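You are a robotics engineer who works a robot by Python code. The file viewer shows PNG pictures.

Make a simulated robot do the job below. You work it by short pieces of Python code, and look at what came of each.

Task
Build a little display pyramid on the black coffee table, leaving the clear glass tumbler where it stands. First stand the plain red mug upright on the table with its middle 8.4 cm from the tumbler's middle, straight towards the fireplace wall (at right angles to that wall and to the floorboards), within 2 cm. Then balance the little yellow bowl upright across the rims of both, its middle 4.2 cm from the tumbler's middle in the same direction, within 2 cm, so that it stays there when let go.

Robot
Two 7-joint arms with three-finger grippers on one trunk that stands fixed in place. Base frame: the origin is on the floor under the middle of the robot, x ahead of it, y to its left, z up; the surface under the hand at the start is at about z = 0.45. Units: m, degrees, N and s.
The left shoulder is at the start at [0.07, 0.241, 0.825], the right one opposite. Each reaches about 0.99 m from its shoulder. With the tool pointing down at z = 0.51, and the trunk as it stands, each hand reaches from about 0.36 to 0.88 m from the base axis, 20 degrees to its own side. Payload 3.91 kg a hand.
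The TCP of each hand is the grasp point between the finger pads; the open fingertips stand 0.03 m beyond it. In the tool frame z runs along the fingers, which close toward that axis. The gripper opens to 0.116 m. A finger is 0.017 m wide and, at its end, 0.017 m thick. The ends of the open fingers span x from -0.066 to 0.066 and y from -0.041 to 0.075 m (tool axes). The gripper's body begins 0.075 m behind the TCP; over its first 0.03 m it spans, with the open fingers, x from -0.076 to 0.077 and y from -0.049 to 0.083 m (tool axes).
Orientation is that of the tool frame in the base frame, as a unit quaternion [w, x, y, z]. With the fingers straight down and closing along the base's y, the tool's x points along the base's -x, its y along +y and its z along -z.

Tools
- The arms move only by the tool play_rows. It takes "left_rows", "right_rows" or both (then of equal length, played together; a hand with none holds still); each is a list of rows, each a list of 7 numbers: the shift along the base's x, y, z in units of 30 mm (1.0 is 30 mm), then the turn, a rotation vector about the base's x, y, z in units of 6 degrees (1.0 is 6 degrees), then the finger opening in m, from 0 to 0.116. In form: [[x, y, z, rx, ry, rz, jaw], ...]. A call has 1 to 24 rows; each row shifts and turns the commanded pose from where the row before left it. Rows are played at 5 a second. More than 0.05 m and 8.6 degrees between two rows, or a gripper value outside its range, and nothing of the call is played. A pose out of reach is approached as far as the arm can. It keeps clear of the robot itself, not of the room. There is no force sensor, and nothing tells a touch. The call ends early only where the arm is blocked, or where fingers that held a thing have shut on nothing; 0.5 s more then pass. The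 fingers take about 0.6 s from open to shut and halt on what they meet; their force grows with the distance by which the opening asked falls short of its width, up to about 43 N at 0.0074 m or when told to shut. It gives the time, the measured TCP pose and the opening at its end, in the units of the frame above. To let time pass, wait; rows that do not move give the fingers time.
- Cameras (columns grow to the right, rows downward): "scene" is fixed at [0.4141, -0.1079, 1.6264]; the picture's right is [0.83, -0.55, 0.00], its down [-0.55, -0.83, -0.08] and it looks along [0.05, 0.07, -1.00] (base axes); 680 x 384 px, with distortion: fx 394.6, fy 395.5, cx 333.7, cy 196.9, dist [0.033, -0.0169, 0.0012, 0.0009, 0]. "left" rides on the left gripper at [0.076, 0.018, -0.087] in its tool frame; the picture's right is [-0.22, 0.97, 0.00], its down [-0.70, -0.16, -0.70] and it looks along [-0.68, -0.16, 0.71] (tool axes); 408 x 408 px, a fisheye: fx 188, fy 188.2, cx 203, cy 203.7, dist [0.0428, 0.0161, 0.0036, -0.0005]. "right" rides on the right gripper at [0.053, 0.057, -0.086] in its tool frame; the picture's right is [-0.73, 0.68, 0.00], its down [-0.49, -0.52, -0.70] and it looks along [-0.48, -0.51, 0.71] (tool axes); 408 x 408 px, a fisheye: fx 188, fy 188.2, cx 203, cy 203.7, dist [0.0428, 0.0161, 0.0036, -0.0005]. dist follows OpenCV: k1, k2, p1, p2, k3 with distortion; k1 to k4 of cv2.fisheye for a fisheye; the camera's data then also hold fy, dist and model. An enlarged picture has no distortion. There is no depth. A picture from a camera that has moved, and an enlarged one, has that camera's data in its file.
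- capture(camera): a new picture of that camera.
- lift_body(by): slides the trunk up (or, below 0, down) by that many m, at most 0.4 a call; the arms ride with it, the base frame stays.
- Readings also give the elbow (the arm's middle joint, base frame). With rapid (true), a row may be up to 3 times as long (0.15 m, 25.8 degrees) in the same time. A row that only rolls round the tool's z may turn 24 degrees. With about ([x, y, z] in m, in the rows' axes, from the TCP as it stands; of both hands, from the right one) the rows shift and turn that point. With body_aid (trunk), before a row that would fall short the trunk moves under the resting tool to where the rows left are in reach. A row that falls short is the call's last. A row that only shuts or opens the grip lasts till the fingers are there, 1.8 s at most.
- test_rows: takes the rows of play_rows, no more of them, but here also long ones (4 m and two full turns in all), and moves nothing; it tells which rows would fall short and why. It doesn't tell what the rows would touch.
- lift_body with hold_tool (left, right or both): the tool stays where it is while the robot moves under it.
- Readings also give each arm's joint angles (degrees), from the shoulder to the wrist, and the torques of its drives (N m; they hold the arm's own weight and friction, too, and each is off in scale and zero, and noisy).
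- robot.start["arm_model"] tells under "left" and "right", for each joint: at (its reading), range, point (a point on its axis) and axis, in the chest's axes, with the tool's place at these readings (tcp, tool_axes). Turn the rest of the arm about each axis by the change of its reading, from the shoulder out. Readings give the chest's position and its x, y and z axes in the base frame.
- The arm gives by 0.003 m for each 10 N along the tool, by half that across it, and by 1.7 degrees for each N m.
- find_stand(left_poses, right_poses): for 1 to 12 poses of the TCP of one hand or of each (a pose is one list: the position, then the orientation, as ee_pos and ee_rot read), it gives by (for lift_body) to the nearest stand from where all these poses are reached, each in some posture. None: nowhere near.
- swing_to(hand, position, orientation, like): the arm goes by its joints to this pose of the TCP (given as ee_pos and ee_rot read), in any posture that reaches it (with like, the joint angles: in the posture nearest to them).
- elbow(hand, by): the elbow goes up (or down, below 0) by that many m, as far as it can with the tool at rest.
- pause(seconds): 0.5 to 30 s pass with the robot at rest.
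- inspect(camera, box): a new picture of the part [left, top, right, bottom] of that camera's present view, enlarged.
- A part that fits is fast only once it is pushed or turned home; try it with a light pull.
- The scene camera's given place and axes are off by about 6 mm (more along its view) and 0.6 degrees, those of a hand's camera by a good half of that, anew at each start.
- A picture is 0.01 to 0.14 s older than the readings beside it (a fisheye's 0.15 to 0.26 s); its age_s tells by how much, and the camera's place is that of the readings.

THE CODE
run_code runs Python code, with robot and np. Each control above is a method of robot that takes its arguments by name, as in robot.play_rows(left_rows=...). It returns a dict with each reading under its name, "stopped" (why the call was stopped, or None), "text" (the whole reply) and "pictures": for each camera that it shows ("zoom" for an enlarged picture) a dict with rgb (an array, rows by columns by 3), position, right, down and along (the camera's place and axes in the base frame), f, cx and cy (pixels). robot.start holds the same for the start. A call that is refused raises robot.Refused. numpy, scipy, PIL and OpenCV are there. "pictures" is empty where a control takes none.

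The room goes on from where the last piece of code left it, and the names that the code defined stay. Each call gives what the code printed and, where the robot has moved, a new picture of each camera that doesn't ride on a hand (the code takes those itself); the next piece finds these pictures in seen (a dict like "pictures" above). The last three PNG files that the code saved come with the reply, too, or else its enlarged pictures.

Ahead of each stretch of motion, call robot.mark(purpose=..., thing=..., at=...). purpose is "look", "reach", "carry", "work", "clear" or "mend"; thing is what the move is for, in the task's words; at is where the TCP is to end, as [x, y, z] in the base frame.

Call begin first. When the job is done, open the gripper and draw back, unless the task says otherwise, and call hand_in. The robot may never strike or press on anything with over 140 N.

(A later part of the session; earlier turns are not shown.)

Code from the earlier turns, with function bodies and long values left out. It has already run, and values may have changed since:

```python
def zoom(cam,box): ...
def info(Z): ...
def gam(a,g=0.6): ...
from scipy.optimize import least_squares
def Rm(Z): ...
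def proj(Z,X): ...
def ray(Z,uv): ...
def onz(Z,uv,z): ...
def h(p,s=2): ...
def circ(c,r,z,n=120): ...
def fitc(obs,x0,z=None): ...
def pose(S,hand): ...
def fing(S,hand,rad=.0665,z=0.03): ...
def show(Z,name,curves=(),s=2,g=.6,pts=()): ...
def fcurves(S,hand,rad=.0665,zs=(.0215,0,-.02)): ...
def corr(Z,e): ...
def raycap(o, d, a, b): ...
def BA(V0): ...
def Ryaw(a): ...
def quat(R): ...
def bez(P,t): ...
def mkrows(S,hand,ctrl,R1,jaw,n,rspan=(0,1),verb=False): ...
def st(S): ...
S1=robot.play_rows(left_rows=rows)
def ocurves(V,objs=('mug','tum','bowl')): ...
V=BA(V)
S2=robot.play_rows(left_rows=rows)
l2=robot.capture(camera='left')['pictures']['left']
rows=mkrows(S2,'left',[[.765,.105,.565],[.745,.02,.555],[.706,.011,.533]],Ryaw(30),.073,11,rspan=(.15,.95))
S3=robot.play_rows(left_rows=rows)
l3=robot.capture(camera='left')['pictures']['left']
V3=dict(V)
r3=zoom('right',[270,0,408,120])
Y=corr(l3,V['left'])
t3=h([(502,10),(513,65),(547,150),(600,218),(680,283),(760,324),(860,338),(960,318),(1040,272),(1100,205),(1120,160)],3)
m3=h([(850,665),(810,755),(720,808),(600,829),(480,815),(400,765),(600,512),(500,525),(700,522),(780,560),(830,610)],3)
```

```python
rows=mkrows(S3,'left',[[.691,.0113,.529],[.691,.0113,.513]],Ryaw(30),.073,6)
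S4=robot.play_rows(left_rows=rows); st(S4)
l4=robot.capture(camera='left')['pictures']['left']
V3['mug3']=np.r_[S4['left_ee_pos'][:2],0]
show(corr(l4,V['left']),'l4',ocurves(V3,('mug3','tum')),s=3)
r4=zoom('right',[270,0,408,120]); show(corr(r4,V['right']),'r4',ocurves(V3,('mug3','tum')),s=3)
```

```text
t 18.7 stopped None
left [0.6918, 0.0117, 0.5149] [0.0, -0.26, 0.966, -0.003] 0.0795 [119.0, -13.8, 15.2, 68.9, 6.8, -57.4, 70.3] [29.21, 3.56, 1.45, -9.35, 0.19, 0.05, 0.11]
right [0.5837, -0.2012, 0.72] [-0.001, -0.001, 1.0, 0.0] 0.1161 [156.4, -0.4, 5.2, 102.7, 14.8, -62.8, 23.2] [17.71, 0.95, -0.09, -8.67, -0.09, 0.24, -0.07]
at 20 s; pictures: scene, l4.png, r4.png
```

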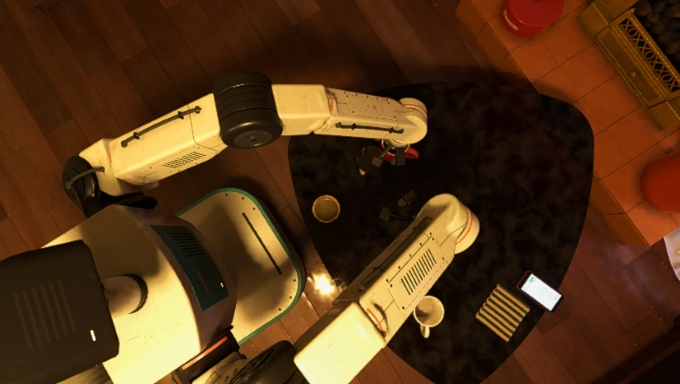

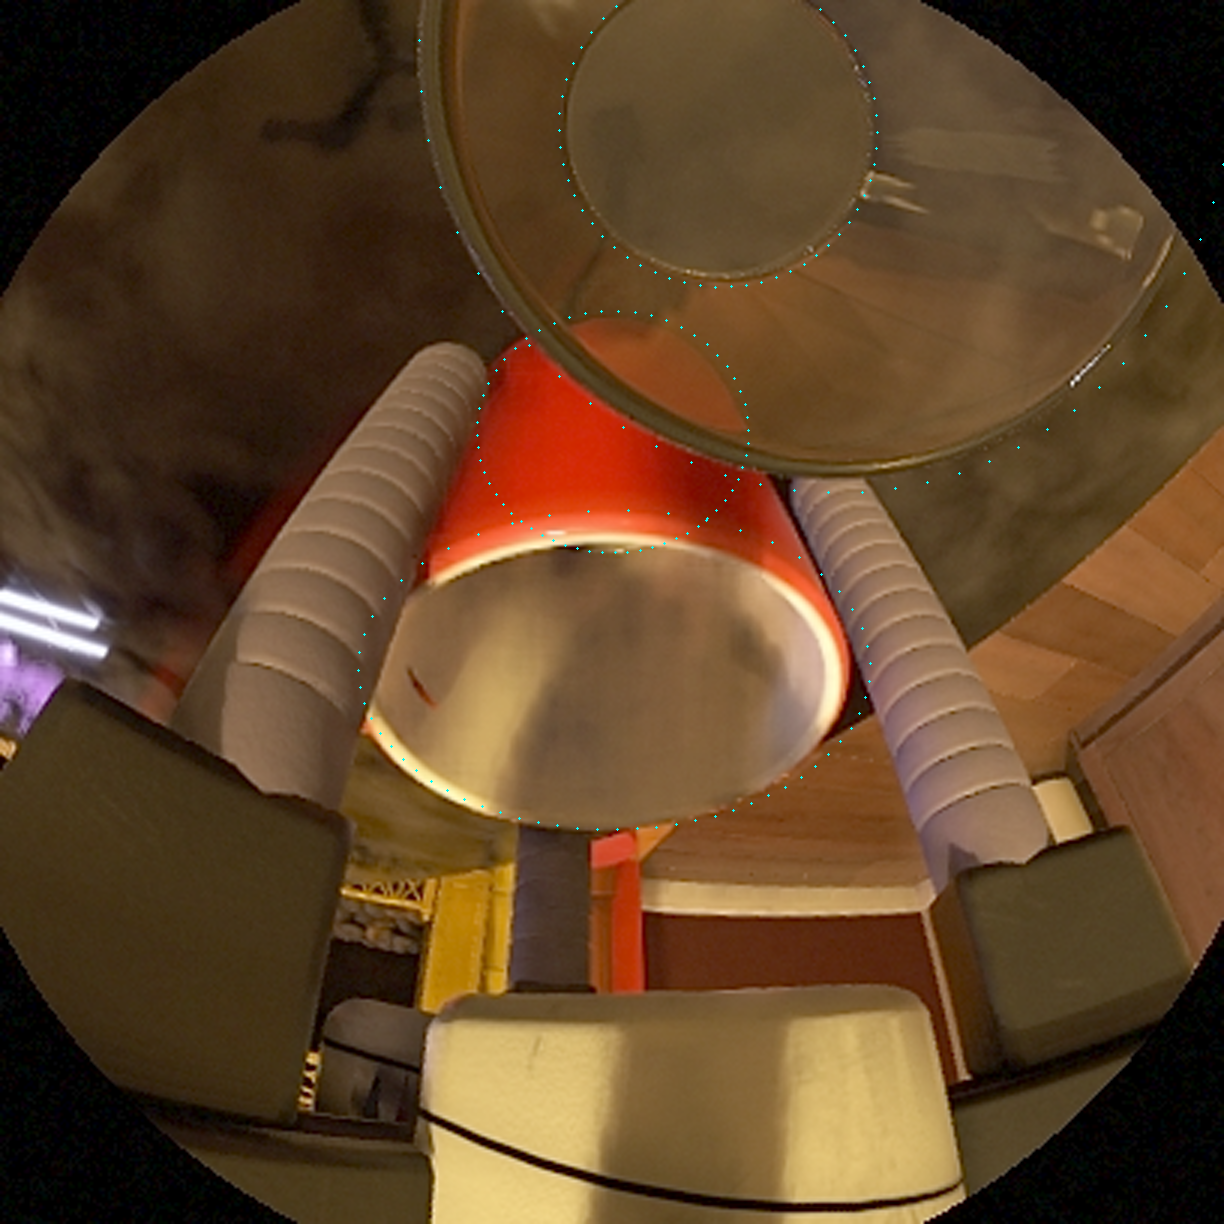

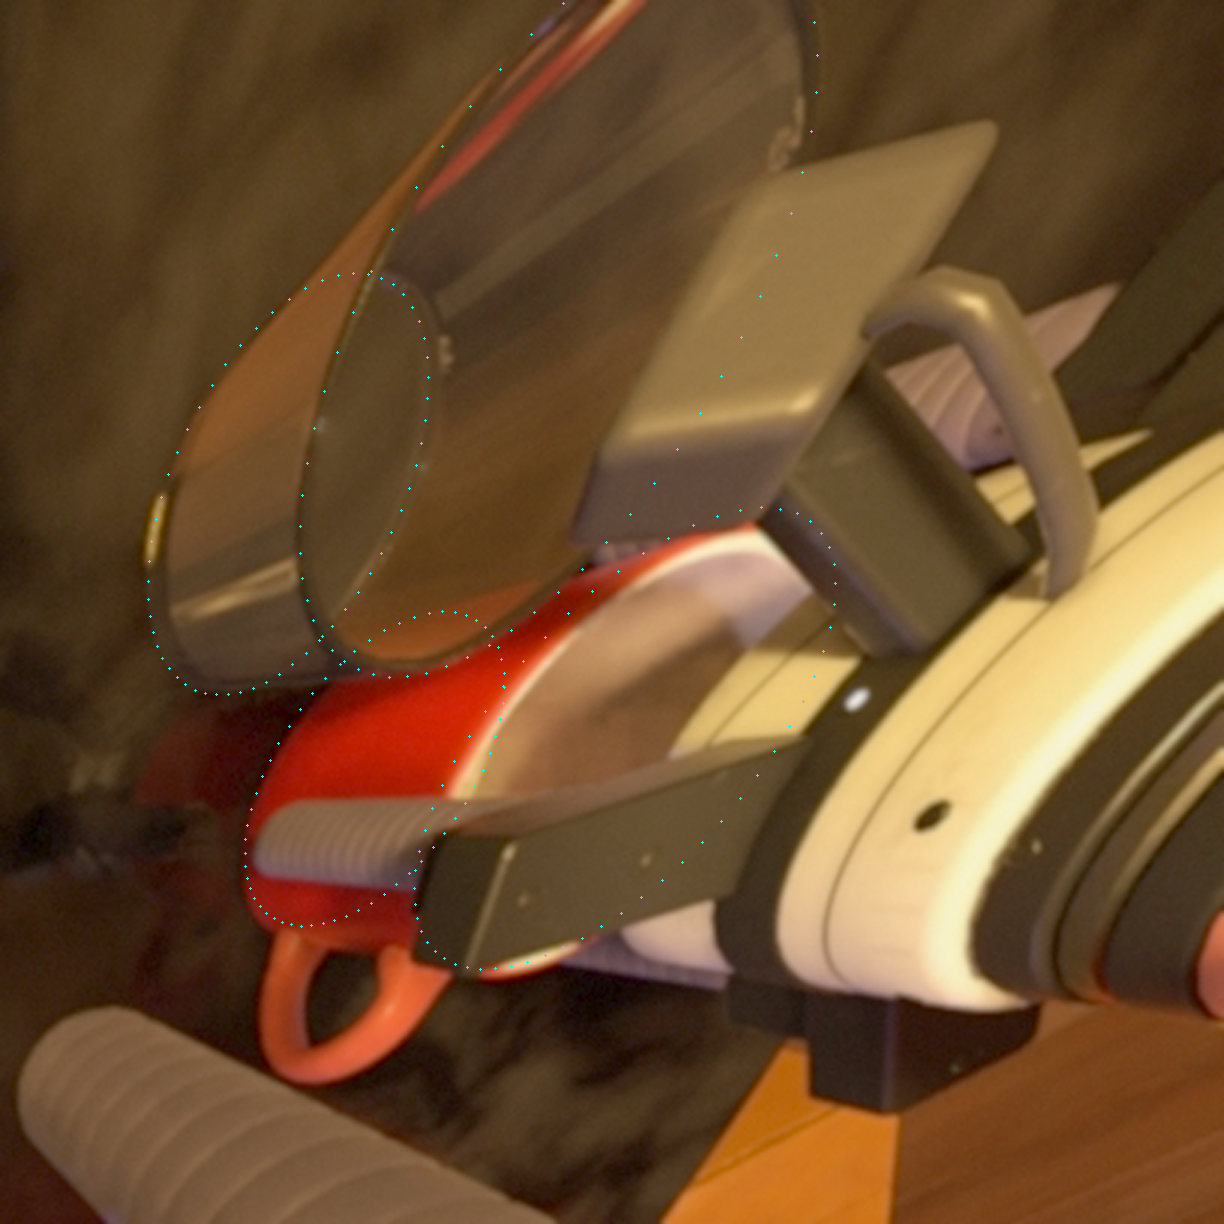

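```python
p=np.array(S4['left_ee_pos'])
rows=mkrows(S4,'left',[[p[0],p[1],.60],[p[0],p[1],.62],[p[0],p[1],.64],[p[0],p[1],.65],[.637,.25,.615]],Ryaw(-40),[.104]*5+[.11]+[.116]*14,20,rspan=(.3,1),verb=True)
R_=np.array(rows); print(np.abs(R_[:,5]).max()*6, np.linalg.norm(R_[:,:3],axis=1).max()*.03)
# even out the turn so that no row is over the limit
w=np.r_[np.zeros(6),.3,.7,np.ones(10),.7,.3]; R_[:,3:6]=np.outer(w/w.sum(),R_[:,3:6].sum(0))
rows=[[0,0,0,0,0,0,.09],[0,0,0,0,0,0,.104]]+R_.tolist()
print(robot.test_rows(left_rows=rows)['text'])
```

```text
[[0.692 0.012 0.515]
 [0.692 0.012 0.517]
 [0.692 0.012 0.524]
 [0.692 0.012 0.534]
 [0.692 0.012 0.548]
 [0.692 0.012 0.566]
 [0.692 0.012 0.587]
 [0.691 0.014 0.611]
 [0.688 0.027 0.631]
 [0.682 0.053 0.635]
 [0.676 0.08  0.635]
 [0.67  0.107 0.633]
 [0.664 0.133 0.631]
 [0.658 0.157 0.628]
 [0.653 0.18  0.625]
 [0.648 0.2   0.622]
 [0.644 0.218 0.62 ]
 [0.641 0.232 0.618]
 [0.639 0.242 0.616]
 [0.637 0.248 0.615]
 [0.637 0.25  0.615]]
7.802501462047308 0.0275050263396719
every row is in reach
at 22 s; pictures: scene
```

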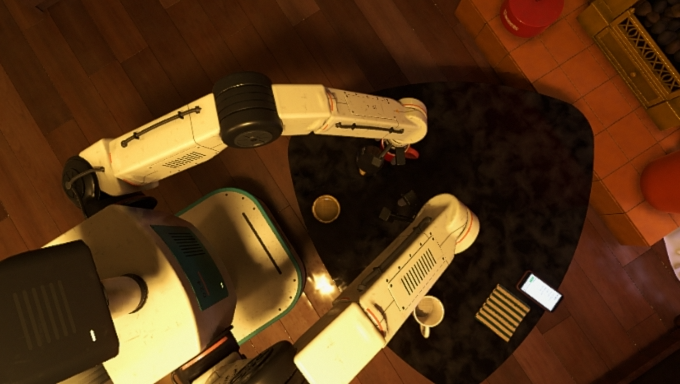

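```python
robot.mark(purpose='clear',thing='plain red mug',at=[.637,.25,.615])
S5=robot.play_rows(left_rows=rows); st(S5)
l5=robot.capture(camera='left')['pictures']['left']
show(corr(l5,V['left']),'l5',ocurves(V3,('mug3','tum','bowl')),s=3)
s5=zoom('scene',[327,135,437,197]); show(corr(s5,V['scene']),'s5',ocurves(V3,('mug3','tum')),s=2)
u=proj(l5,[[.65,.01,.51]])[0]; print(u)
lz5=zoom('left',[int(u[0]-55),int(u[1]-50),int(u[0]+55),int(u[1]+50)]); show(corr(lz5,V['left']),'lz5',ocurves(V3,('mug3','tum')),s=3)
r5=zoom('right',[270,0,408,120])
```

```text
t 28.1 stopped None
left [0.6354, 0.2494, 0.6163] [-0.001, 0.341, 0.94, -0.003] 0.116 [136.7, 22.9, 20.3, 94.5, -21.8, -62.4, 2.7] [24.89, -4.89, 7.45, -9.05, 0.15, 0.2, 0.28]
right [0.5837, -0.2003, 0.7202] [-0.001, -0.001, 1.0, -0.001] 0.1161 [156.4, -0.4, 5.2, 102.6, 14.9, -62.9, 23.2] [18.14, 0.97, -0.2, -8.51, -0.09, 0.23, -0.06]
[130.84930086 238.14996167]
at 28 s; pictures: scene, l5.png, s5.png, lz5.png
```

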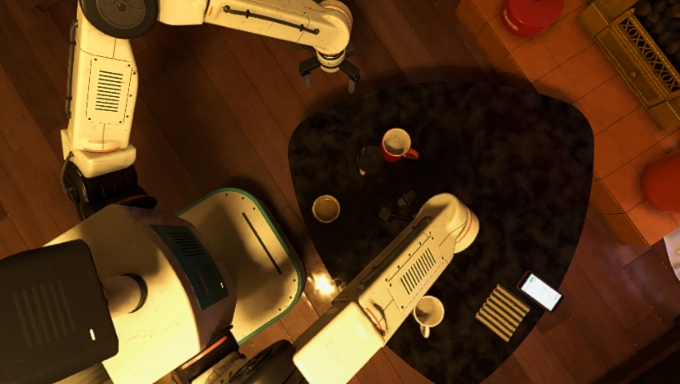

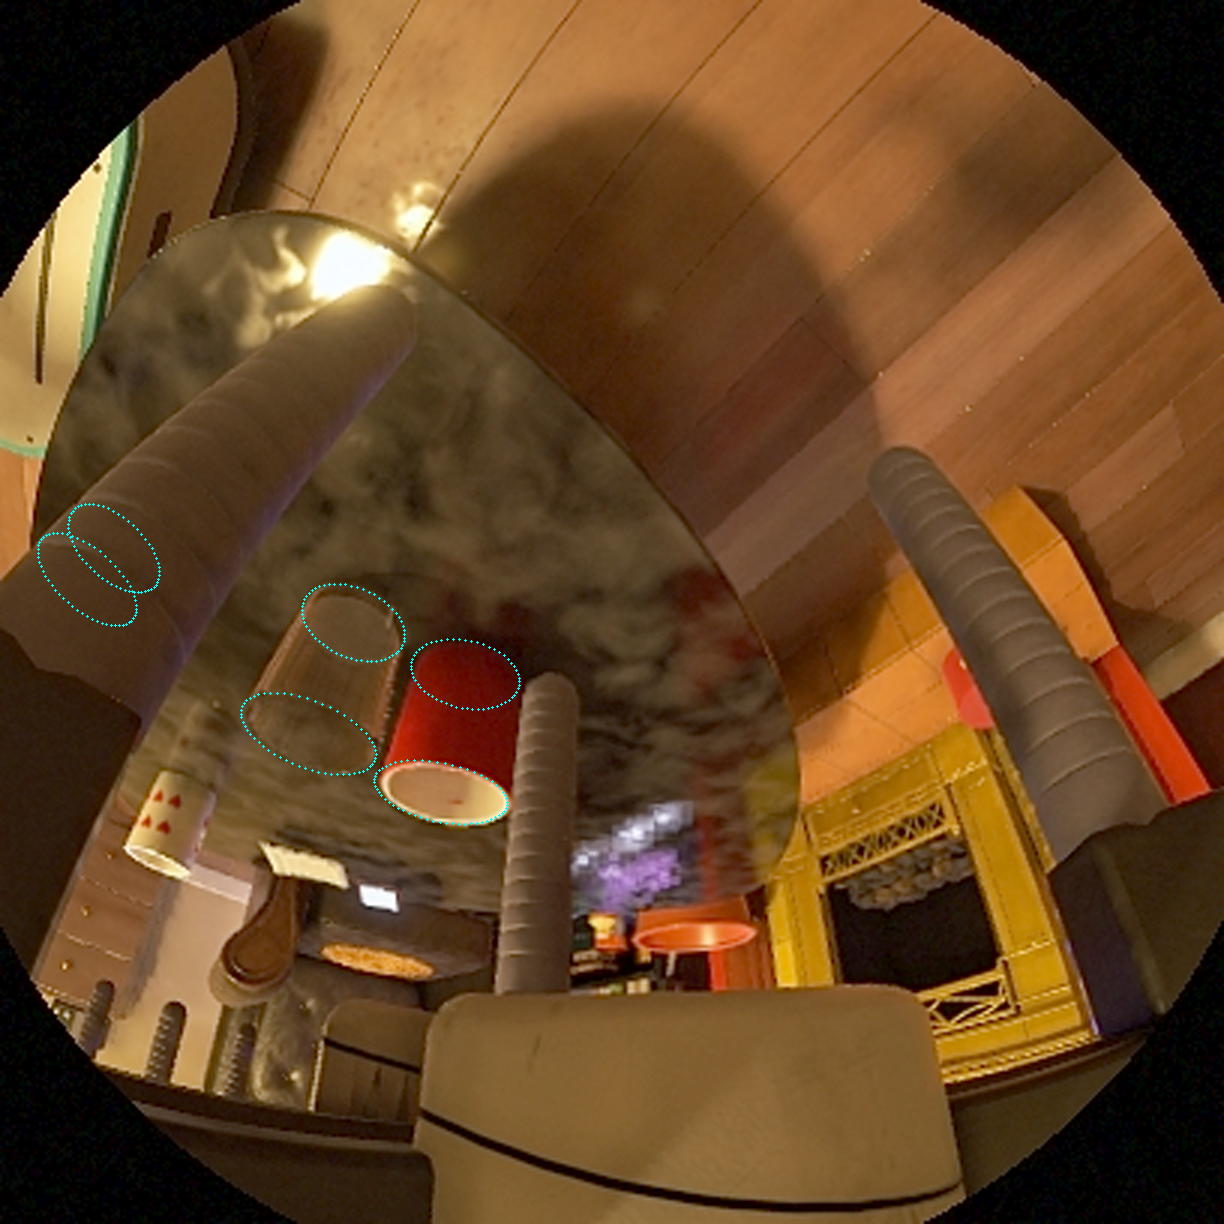

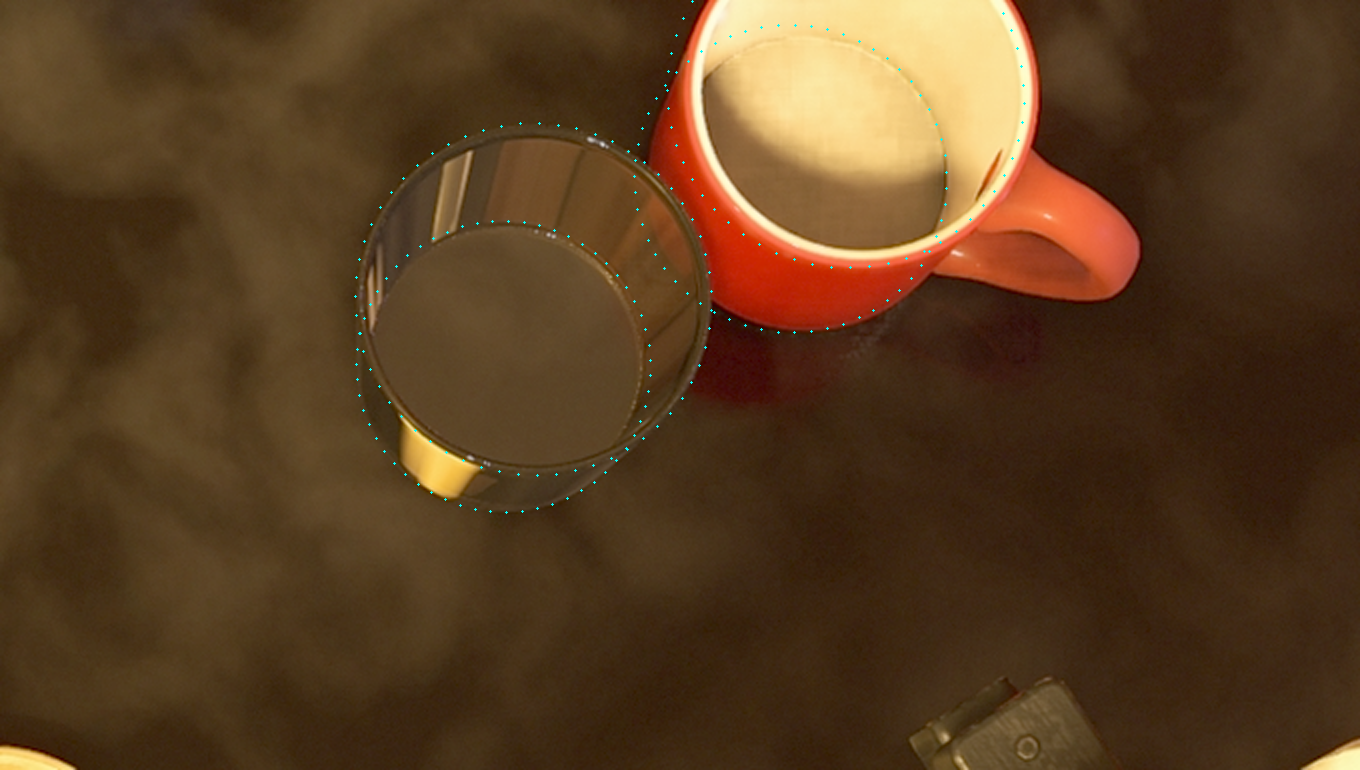

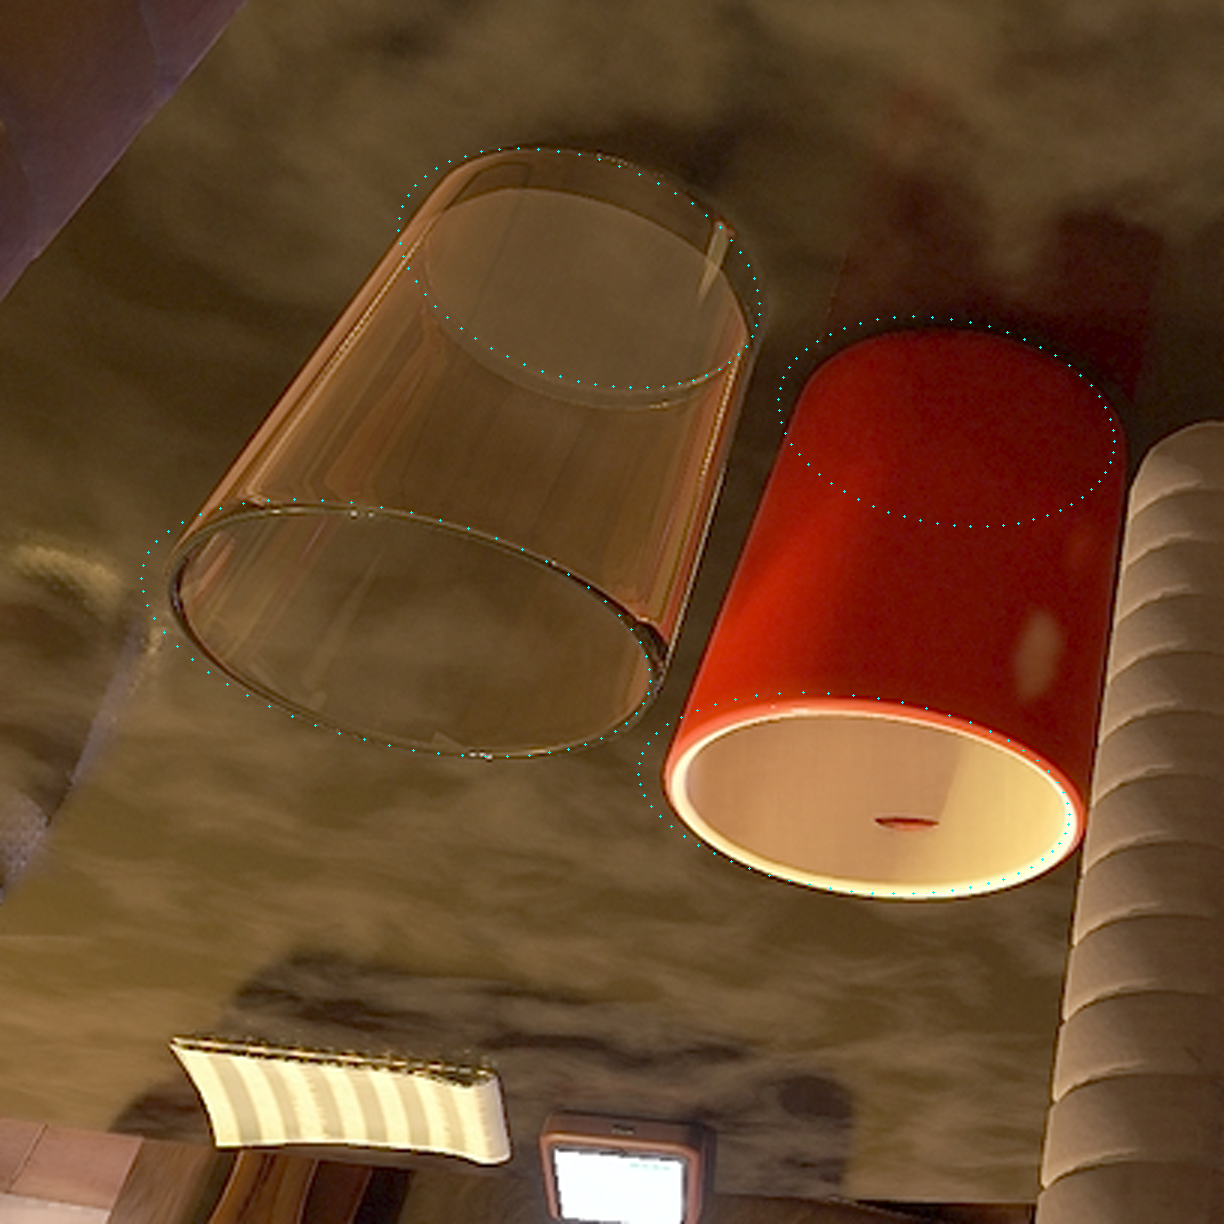

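```python
s5=zoom('scene',[327,122,437,184]); show(s5,'s5',s=2)
lz5b=zoom('left',[78,222,174,284]); show(lz5b,'lz5b',s=3)
show(r5,'r5',s=3)
```

```text
at 28 s; pictures: s5.png, lz5b.png, r5.png
```

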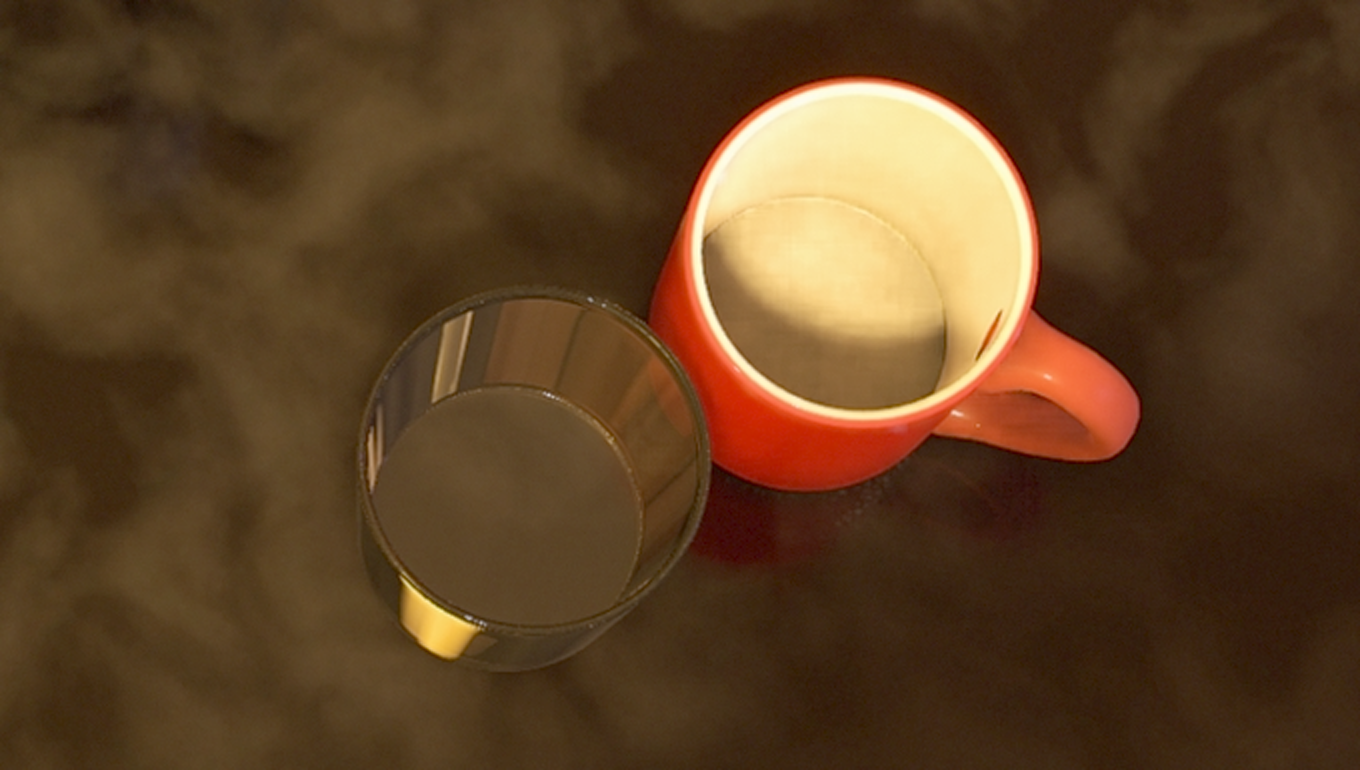

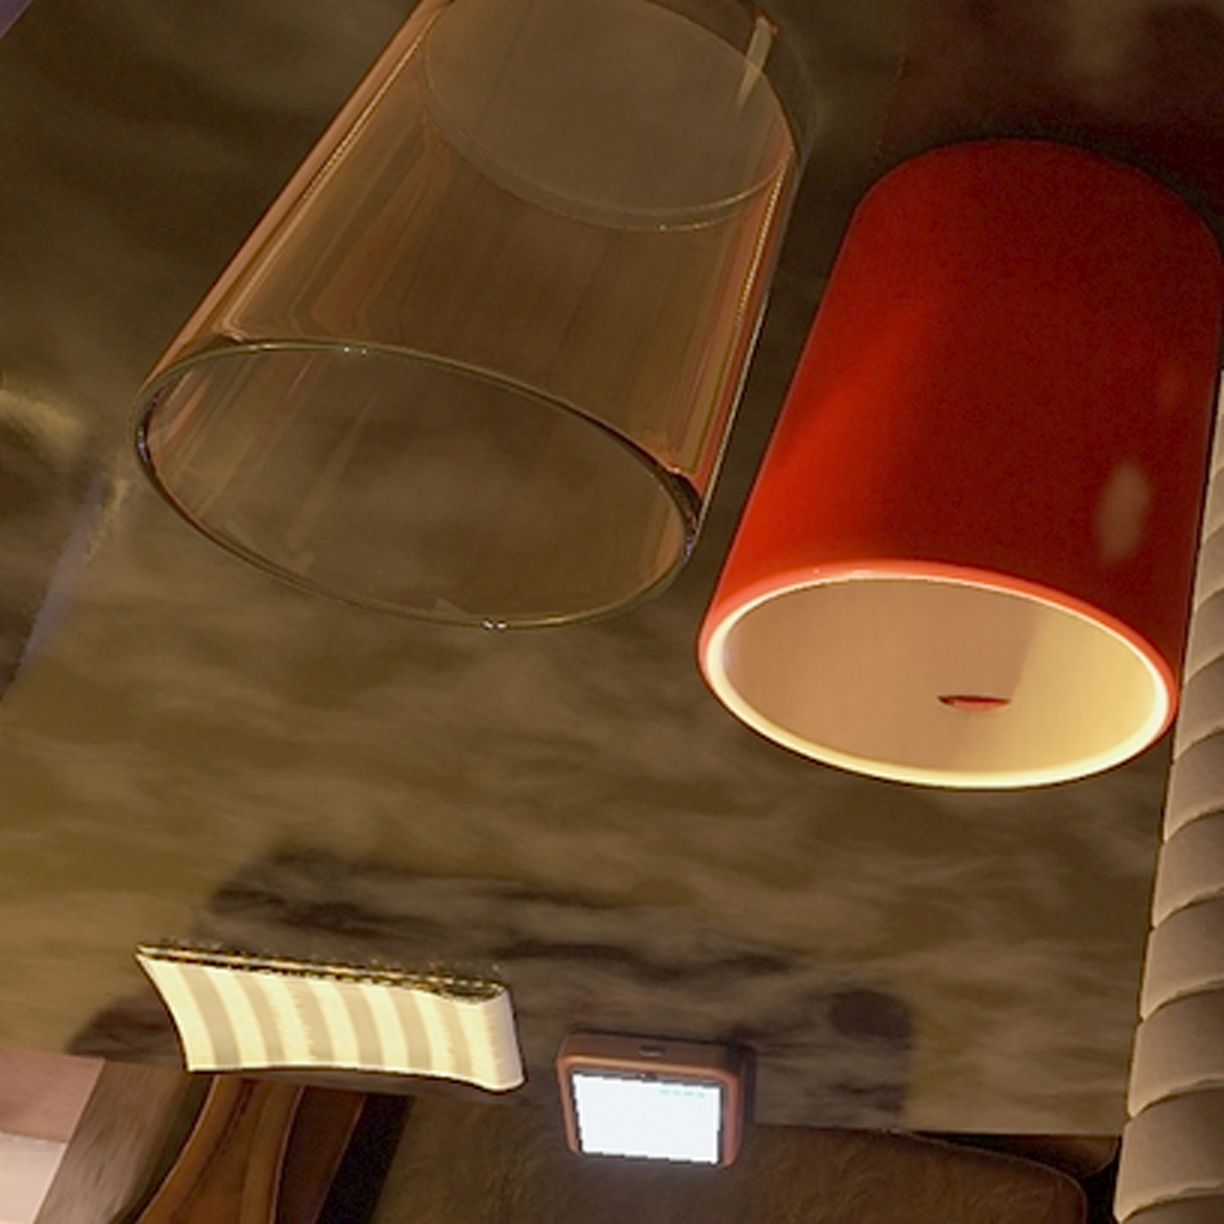

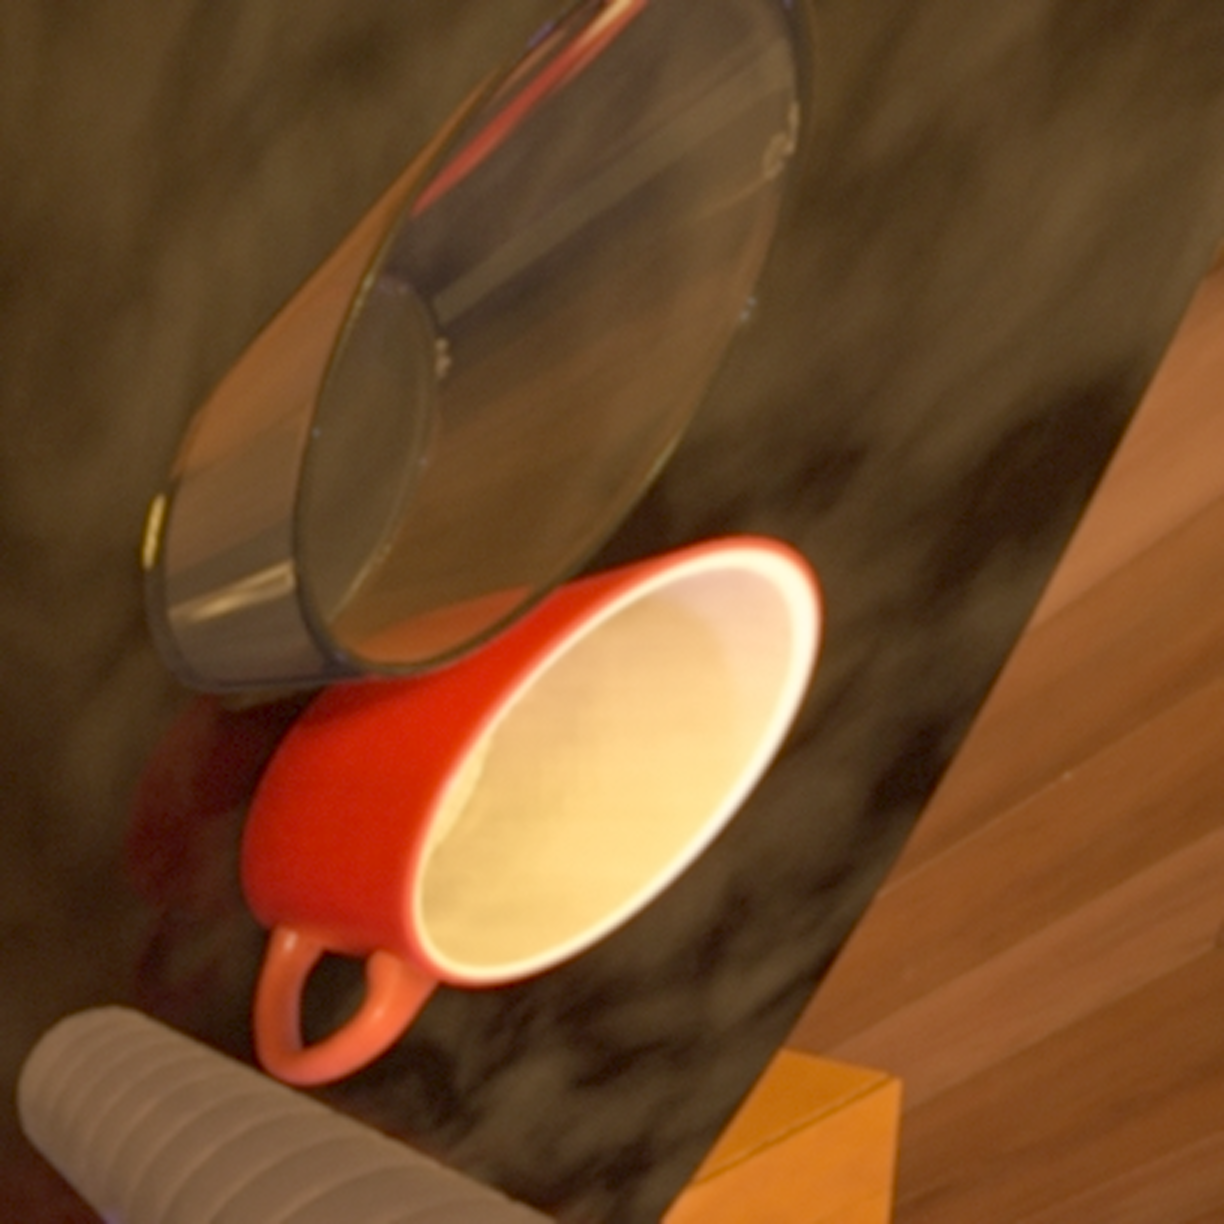

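```python
OB=[(0,'m',h([(860,83),(692,252),(1032,252),(862,419),(742,133),(982,133),(742,371),(981,371)])),
(0,'t',h([(535,290),(363,460),(706,460),(535,628),(414,340),(657,341),(414,580),(656,580)])),
(1,'m',h([(707,655),(880,571),(1168,700),(990,789),(770,589),(1050,602),(800,752),(1110,767),(1130,643)],3)),
(1,'t',h([(141,435),(300,344),(495,626),(691,530),(500,382),(620,440),(250,560),(380,608),(620,607),(200,358)],3)),
(2,'m',h([(413,905),(480,982),(817,615),(745,547),(600,607),(480,735),(700,853),(600,938),(780,733)],3)),
(2,'t',h([(299,540),(400,669),(806,60),(655,478),(745,315),(370,270),(320,410),(540,600),(490,85)],3))]
Ys=[corr(s5,V['scene']),corr(lz5b,V['left']),corr(r5,V['right'])]
def res(x,verb=False):
    E=[np.zeros(6),x[8:14],x[14:20]]; R=[x[8:20]/np.tile([.001]*3+[.005]*3,2)]
    for i,o,uv in OB:
        c=x[:4] if o=='m' else x[4:8]
        e=np.linalg.norm(onz(corr(Ys[i],E[i]),uv,c[3])[:,:2]-c[:2],axis=1)-c[2]; R.append(e/.0004)
        if verb: print(i,o,(e*1e3).round(1))
    return np.concatenate(R)
o=least_squares(res,np.r_[.693,.01,.038,.546,.608,.01,.039,.542,np.zeros(12)],x_scale=.003); res(o.x,True)
X5=o.x; print(X5.round(4)); C=np.linalg.inv(o.jac.T@o.jac); print('dz',X5[3]-X5[7],np.sqrt(C[3,3]+C[7,7]-2*C[3,7]),'dxy',X5[:2]-X5[4:6])
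```

```text
0 m [ 0.2 -0.4 -0.2 -0.4 -0.5  0.2 -0.1 -0.6]
0 t [-0.2 -0.1 -0.3 -0.2 -0.5 -0.2  0.1 -0.2]
1 m [-0.4  0.6 -0.1  0.2  0.3 -0.5  0.1 -0.4 -0.2]
1 t [-1.   0.2  0.5  0.7 -0.4  0.3  0.3  0.2 -0.7  0.3]
2 m [-0.   0.3  0.2 -0.1  0.7  0.4  0.7  0.5 -0.6]
2 t [ 0.4 -0.4  0.   0.8  0.1  0.5 -0.  -0.3  0. ]
[ 0.6944  0.0097  0.0384  0.5477  0.6078  0.0105  0.0387  0.5438 -0.0004  0.0007 -0.0018  0.0006 -0.0054 -0.0006  0.0024 -0.001   0.0015  0.0019 -0.0028
 -0.0026]
dz 0.003907439832354087 0.0003020099434104332 dxy [ 0.08658285 -0.0008254 ]
at 28 s; pictures: none, as the robot has not moved
```

```python
rows=mkrows(S5,'right',[[.431,-.0365,.67],[.431,-.0365,.55]],Ryaw(-30),.116,13,rspan=(0,.9))
print(robot.test_rows(right_rows=rows+[[0,0,-2.05,0,0,0,.116],[0,0,4.2,0,0,0,.116],[7.2,1.55,0,0,-1.5,0,.116],[0,0,-1.1,0,0,0,.116]])['text'])
```

```text
every row is in reach
at 28 s; pictures: scene
```

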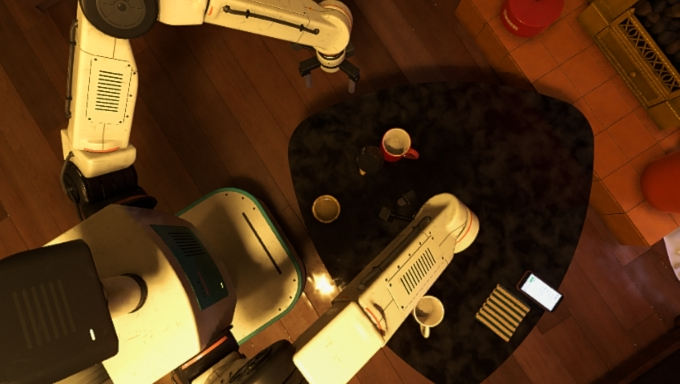

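```python
robot.mark(purpose='reach',thing='little yellow bowl',at=[.431,-.0365,.489])
S6=robot.play_rows(right_rows=rows); st(S6)
r6=robot.capture(camera='right')['pictures']['right']
show(corr(r6,V['right']),'r6',ocurves(V3,('mug3','tum','bowl')),s=3)
u=proj(r6,[[.431,-.0365,.475]])[0]
rz6=zoom('right',[int(u[0]-62),int(u[1]-62),int(u[0]+62),int(u[1]+62)]); show(rz6,'rz6',s=3)
```

```text
t 31.4 stopped None
left [0.6353, 0.2497, 0.6161] [-0.001, 0.341, 0.94, -0.003] 0.116 [136.6, 22.9, 20.3, 94.4, -21.8, -62.4, 2.7] [24.65, -4.99, 6.87, -8.45, 0.17, 0.08, 0.07]
right [0.4317, -0.0354, 0.5502] [0.001, 0.26, 0.965, 0.001] 0.1161 [150.9, -14.6, 26.0, 124.2, 4.3, -26.8, 68.9] [15.35, 8.34, -0.32, -4.18, -0.08, 0.21, -0.09]
at 31 s; pictures: scene, r6.png, rz6.png
```

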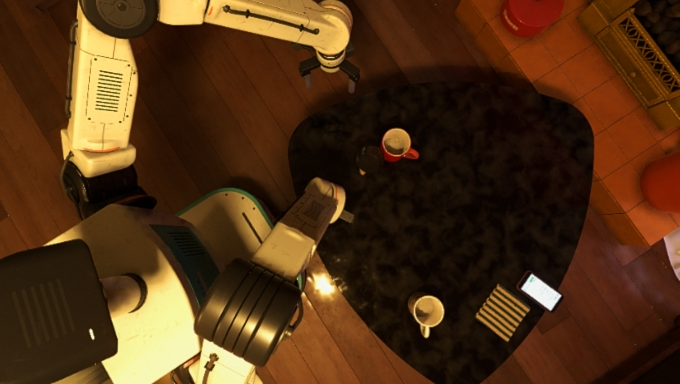

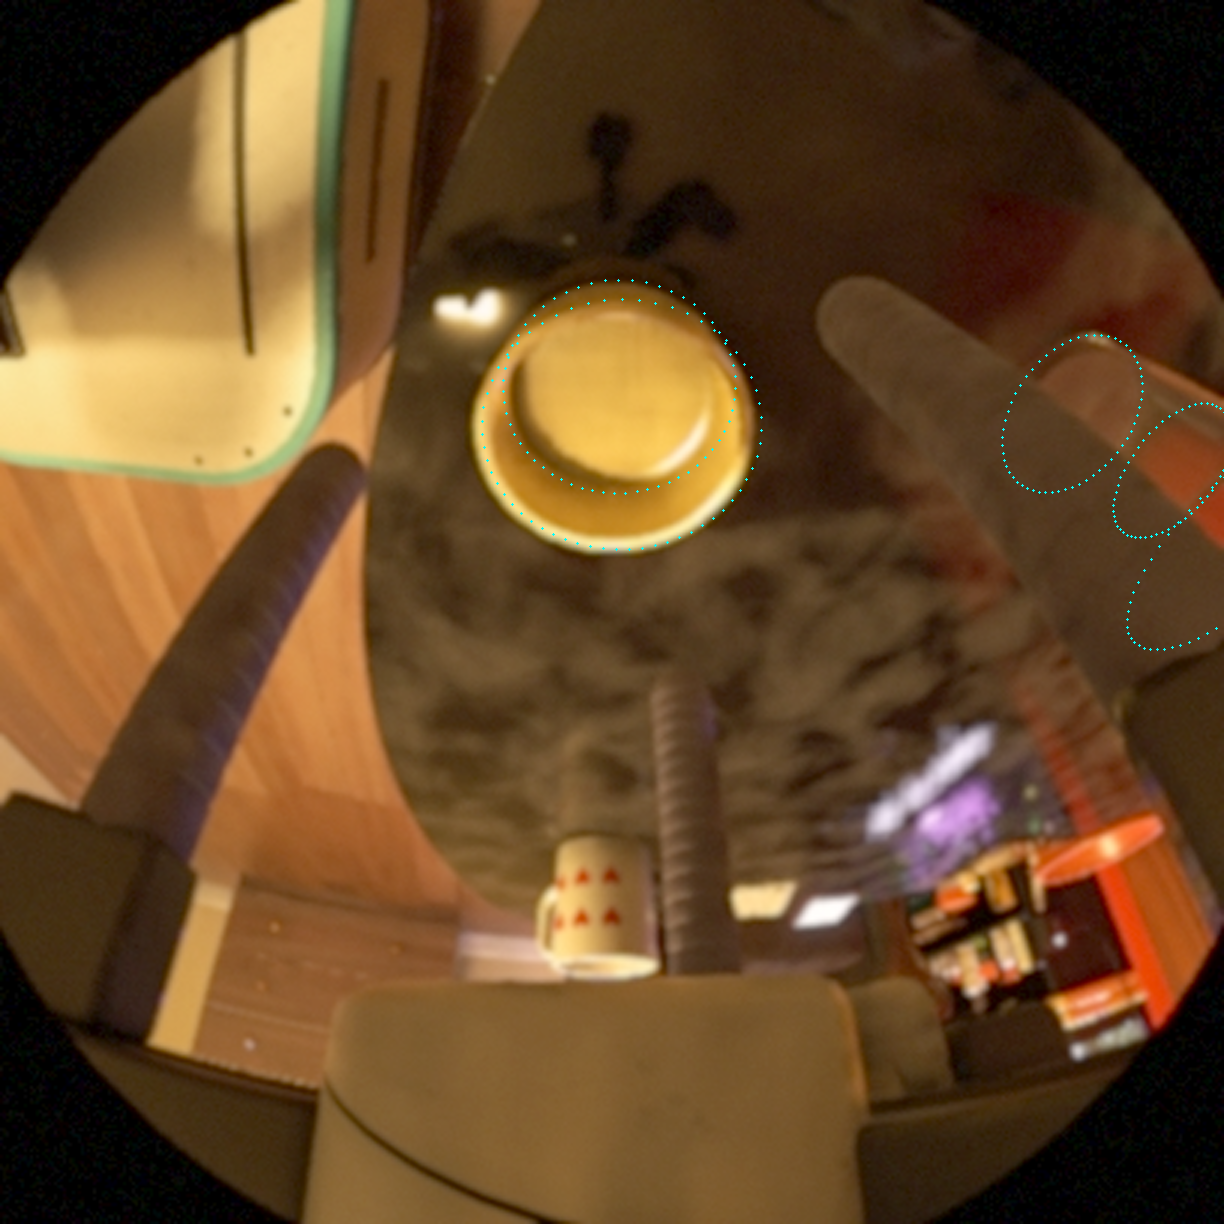

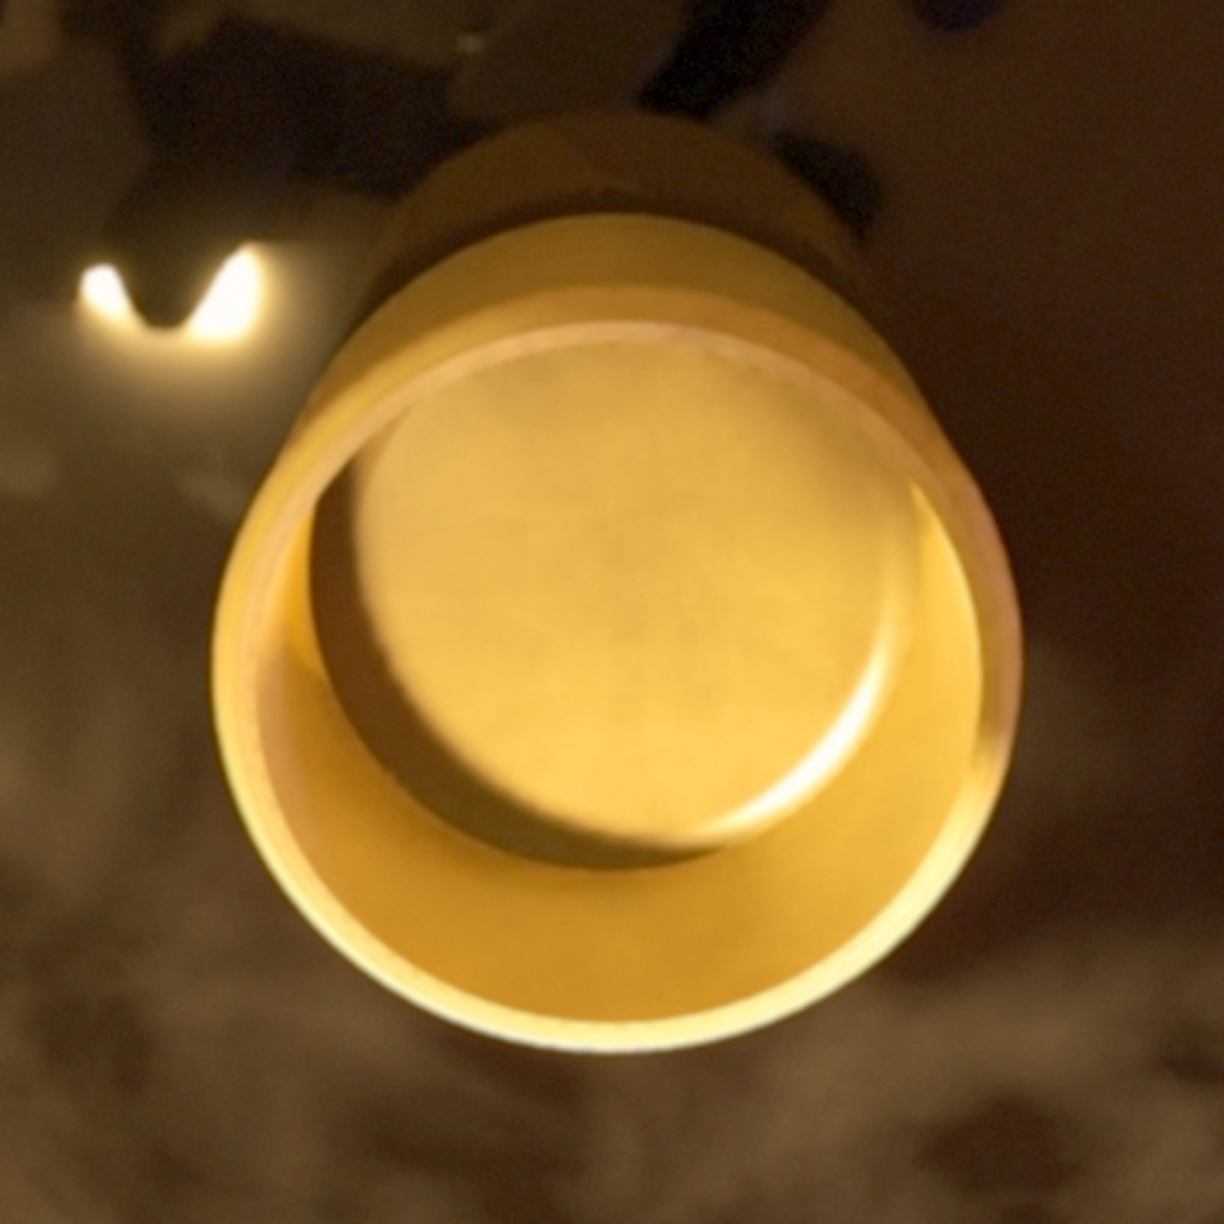

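```python
b6=h([(211,670),(1023,660),(615,1053),(300,905),(930,905),(450,1017),(790,1014),(250,525),(985,510)],3)
Y=corr(rz6,V['right'])
for z in(.482,.484,.486,.488,.49): print(z,fitc([(Y,b6)],[.43,-.036,.04],z=z))
```

```text
0.482 (array([ 0.4299, -0.0399,  0.0405]), np.float64(0.0004))
0.484 (array([ 0.4296, -0.0389,  0.04  ]), np.float64(0.0004))
0.486 (array([ 0.4294, -0.0379,  0.0394]), np.float64(0.0004))
0.488 (array([ 0.4291, -0.0369,  0.0389]), np.float64(0.0004))
0.49 (array([ 0.4288, -0.0359,  0.0383]), np.float64(0.0004))
at 31 s; pictures: none, as the robot has not moved
```

```python
rows=mkrows(S6,'right',[[.4295,-.0378,.53],[.4295,-.0378,.490]],Ryaw(-30),[.116,.114,.108,.102,.096,.092],6)
rows+=[[0,0,0,0,0,0,.084],[0,0,0,0,0,0,.073]]
S7=robot.play_rows(right_rows=rows); st(S7)
r7=robot.capture(camera='right')['pictures']['right']
show(corr(r7,V['right']),'r7',ocurves(V3,('bowl',)),s=3)
```

```text
t 33.7 stopped None
left [0.6355, 0.2495, 0.6164] [-0.001, 0.341, 0.94, -0.003] 0.116 [136.6, 22.9, 20.4, 94.4, -21.8, -62.4, 2.7] [24.85, -4.29, 6.72, -8.2, 0.13, 0.19, 0.15]
right [0.4273, -0.0407, 0.4896] [0.0, 0.26, 0.966, -0.001] 0.0728 [140.9, -15.3, 24.6, 122.6, -11.1, -19.2, 78.5] [16.22, 6.73, 0.5, -2.74, -0.03, 0.34, -0.02]
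at 34 s; pictures: scene, r7.png
```

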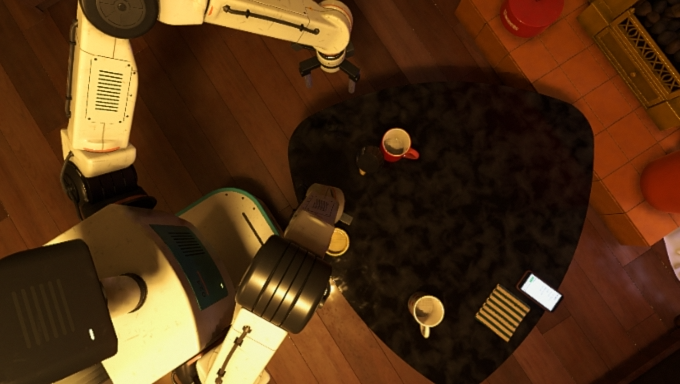

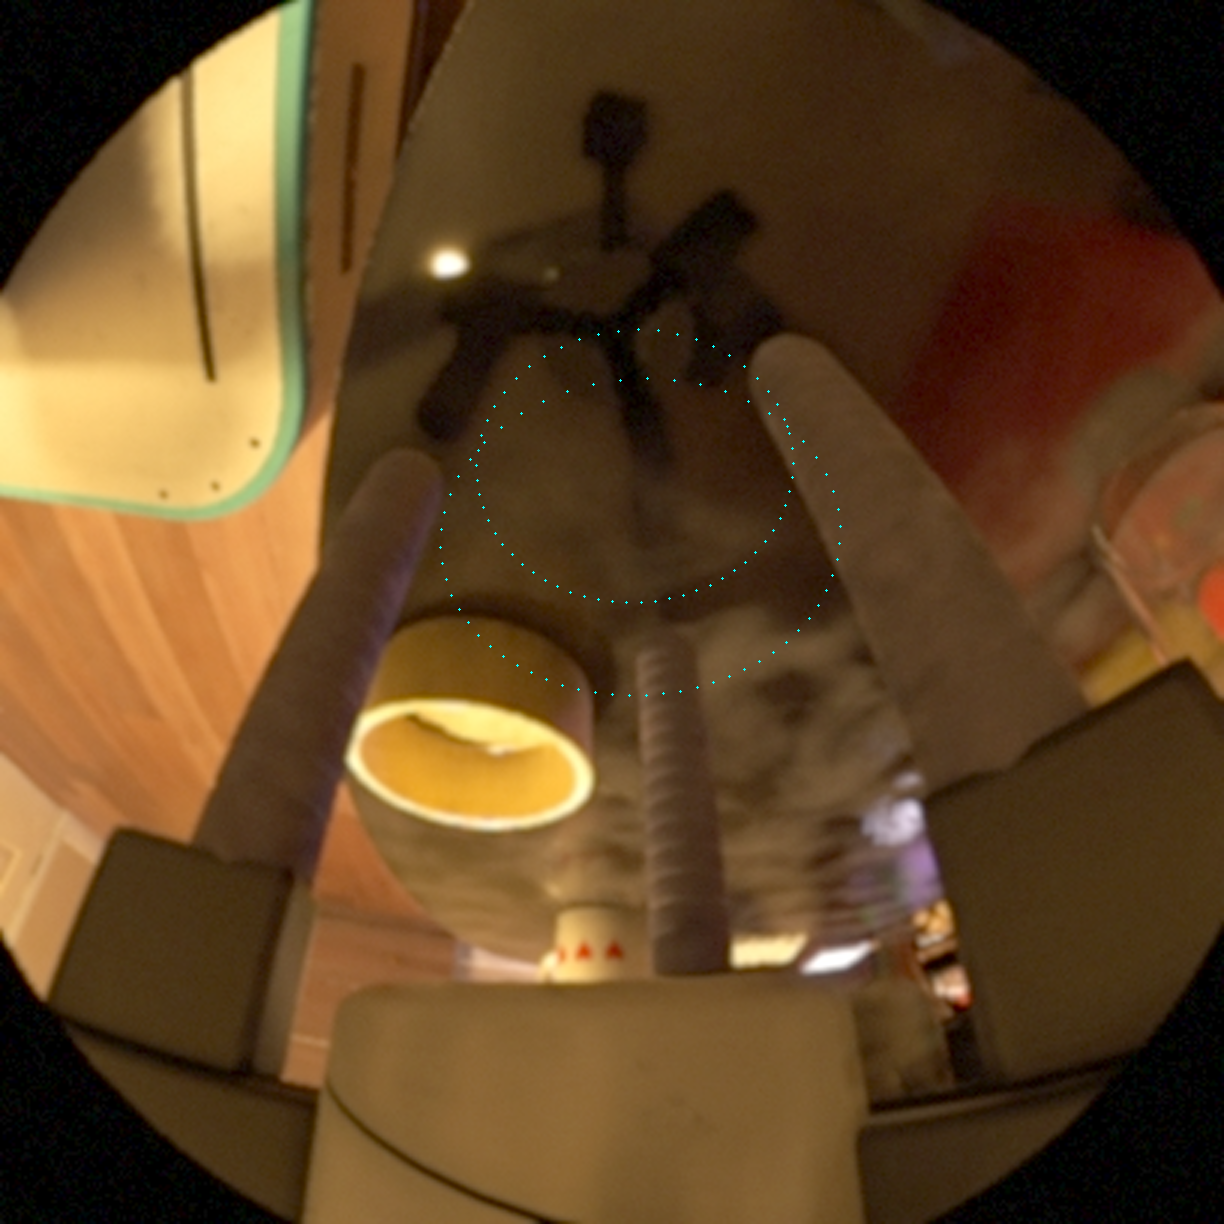

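```python
print(S7['text'])
s7=zoom('scene',[280,200,390,262]); show(s7,'s7',s=2)
r7=robot.capture(camera='right')['pictures']['right']
show(corr(r7,V['right']),'r7',fcurves(S7,'right',rad=.0728/2+.0085,zs=(.0215,0,-.02,-.04)),s=3,g=.5)
rz7=zoom('right',[95,180,225,300]); show(rz7,'rz7',s=3)
```

```text
t: 33.7
left_ee_pos: [0.6355, 0.2495, 0.6164]
left_ee_rot: [-0.001, 0.341, 0.94, -0.003]
left_finger_gap: 0.116
left_joint angles: [136.6, 22.9, 20.4, 94.4, -21.8, -62.4, 2.7]
left_joint torques: [24.85, -4.29, 6.72, -8.2, 0.13, 0.19, 0.15]
left_elbow: [0.33, 0.3719, 1.0562]
right_ee_pos: [0.4273, -0.0407, 0.4896]
right_ee_rot: [0.0, 0.26, 0.966, -0.001]
right_finger_gap: 0.0728
right_joint angles: [140.9, -15.3, 24.6, 122.6, -11.1, -19.2, 78.5]
right_joint torques: [16.22, 6.73, 0.5, -2.74, -0.03, 0.34, -0.02]
right_elbow: [0.3149, -0.131, 1.0787]
right joints allow a turn about the tool's z of: [0.0, -320.0]
trunk travel left (down, up): [-0.362, 0.478]
chest position: [0.0029, 0.0019, 0.8246]
chest axes: [[1.0, 0.0, -0.004], [0.0, 1.0, -0.0012], [0.004, 0.0012, 1.0]]
at 34 s; pictures: s7.png, r7.png, rz7.png
```

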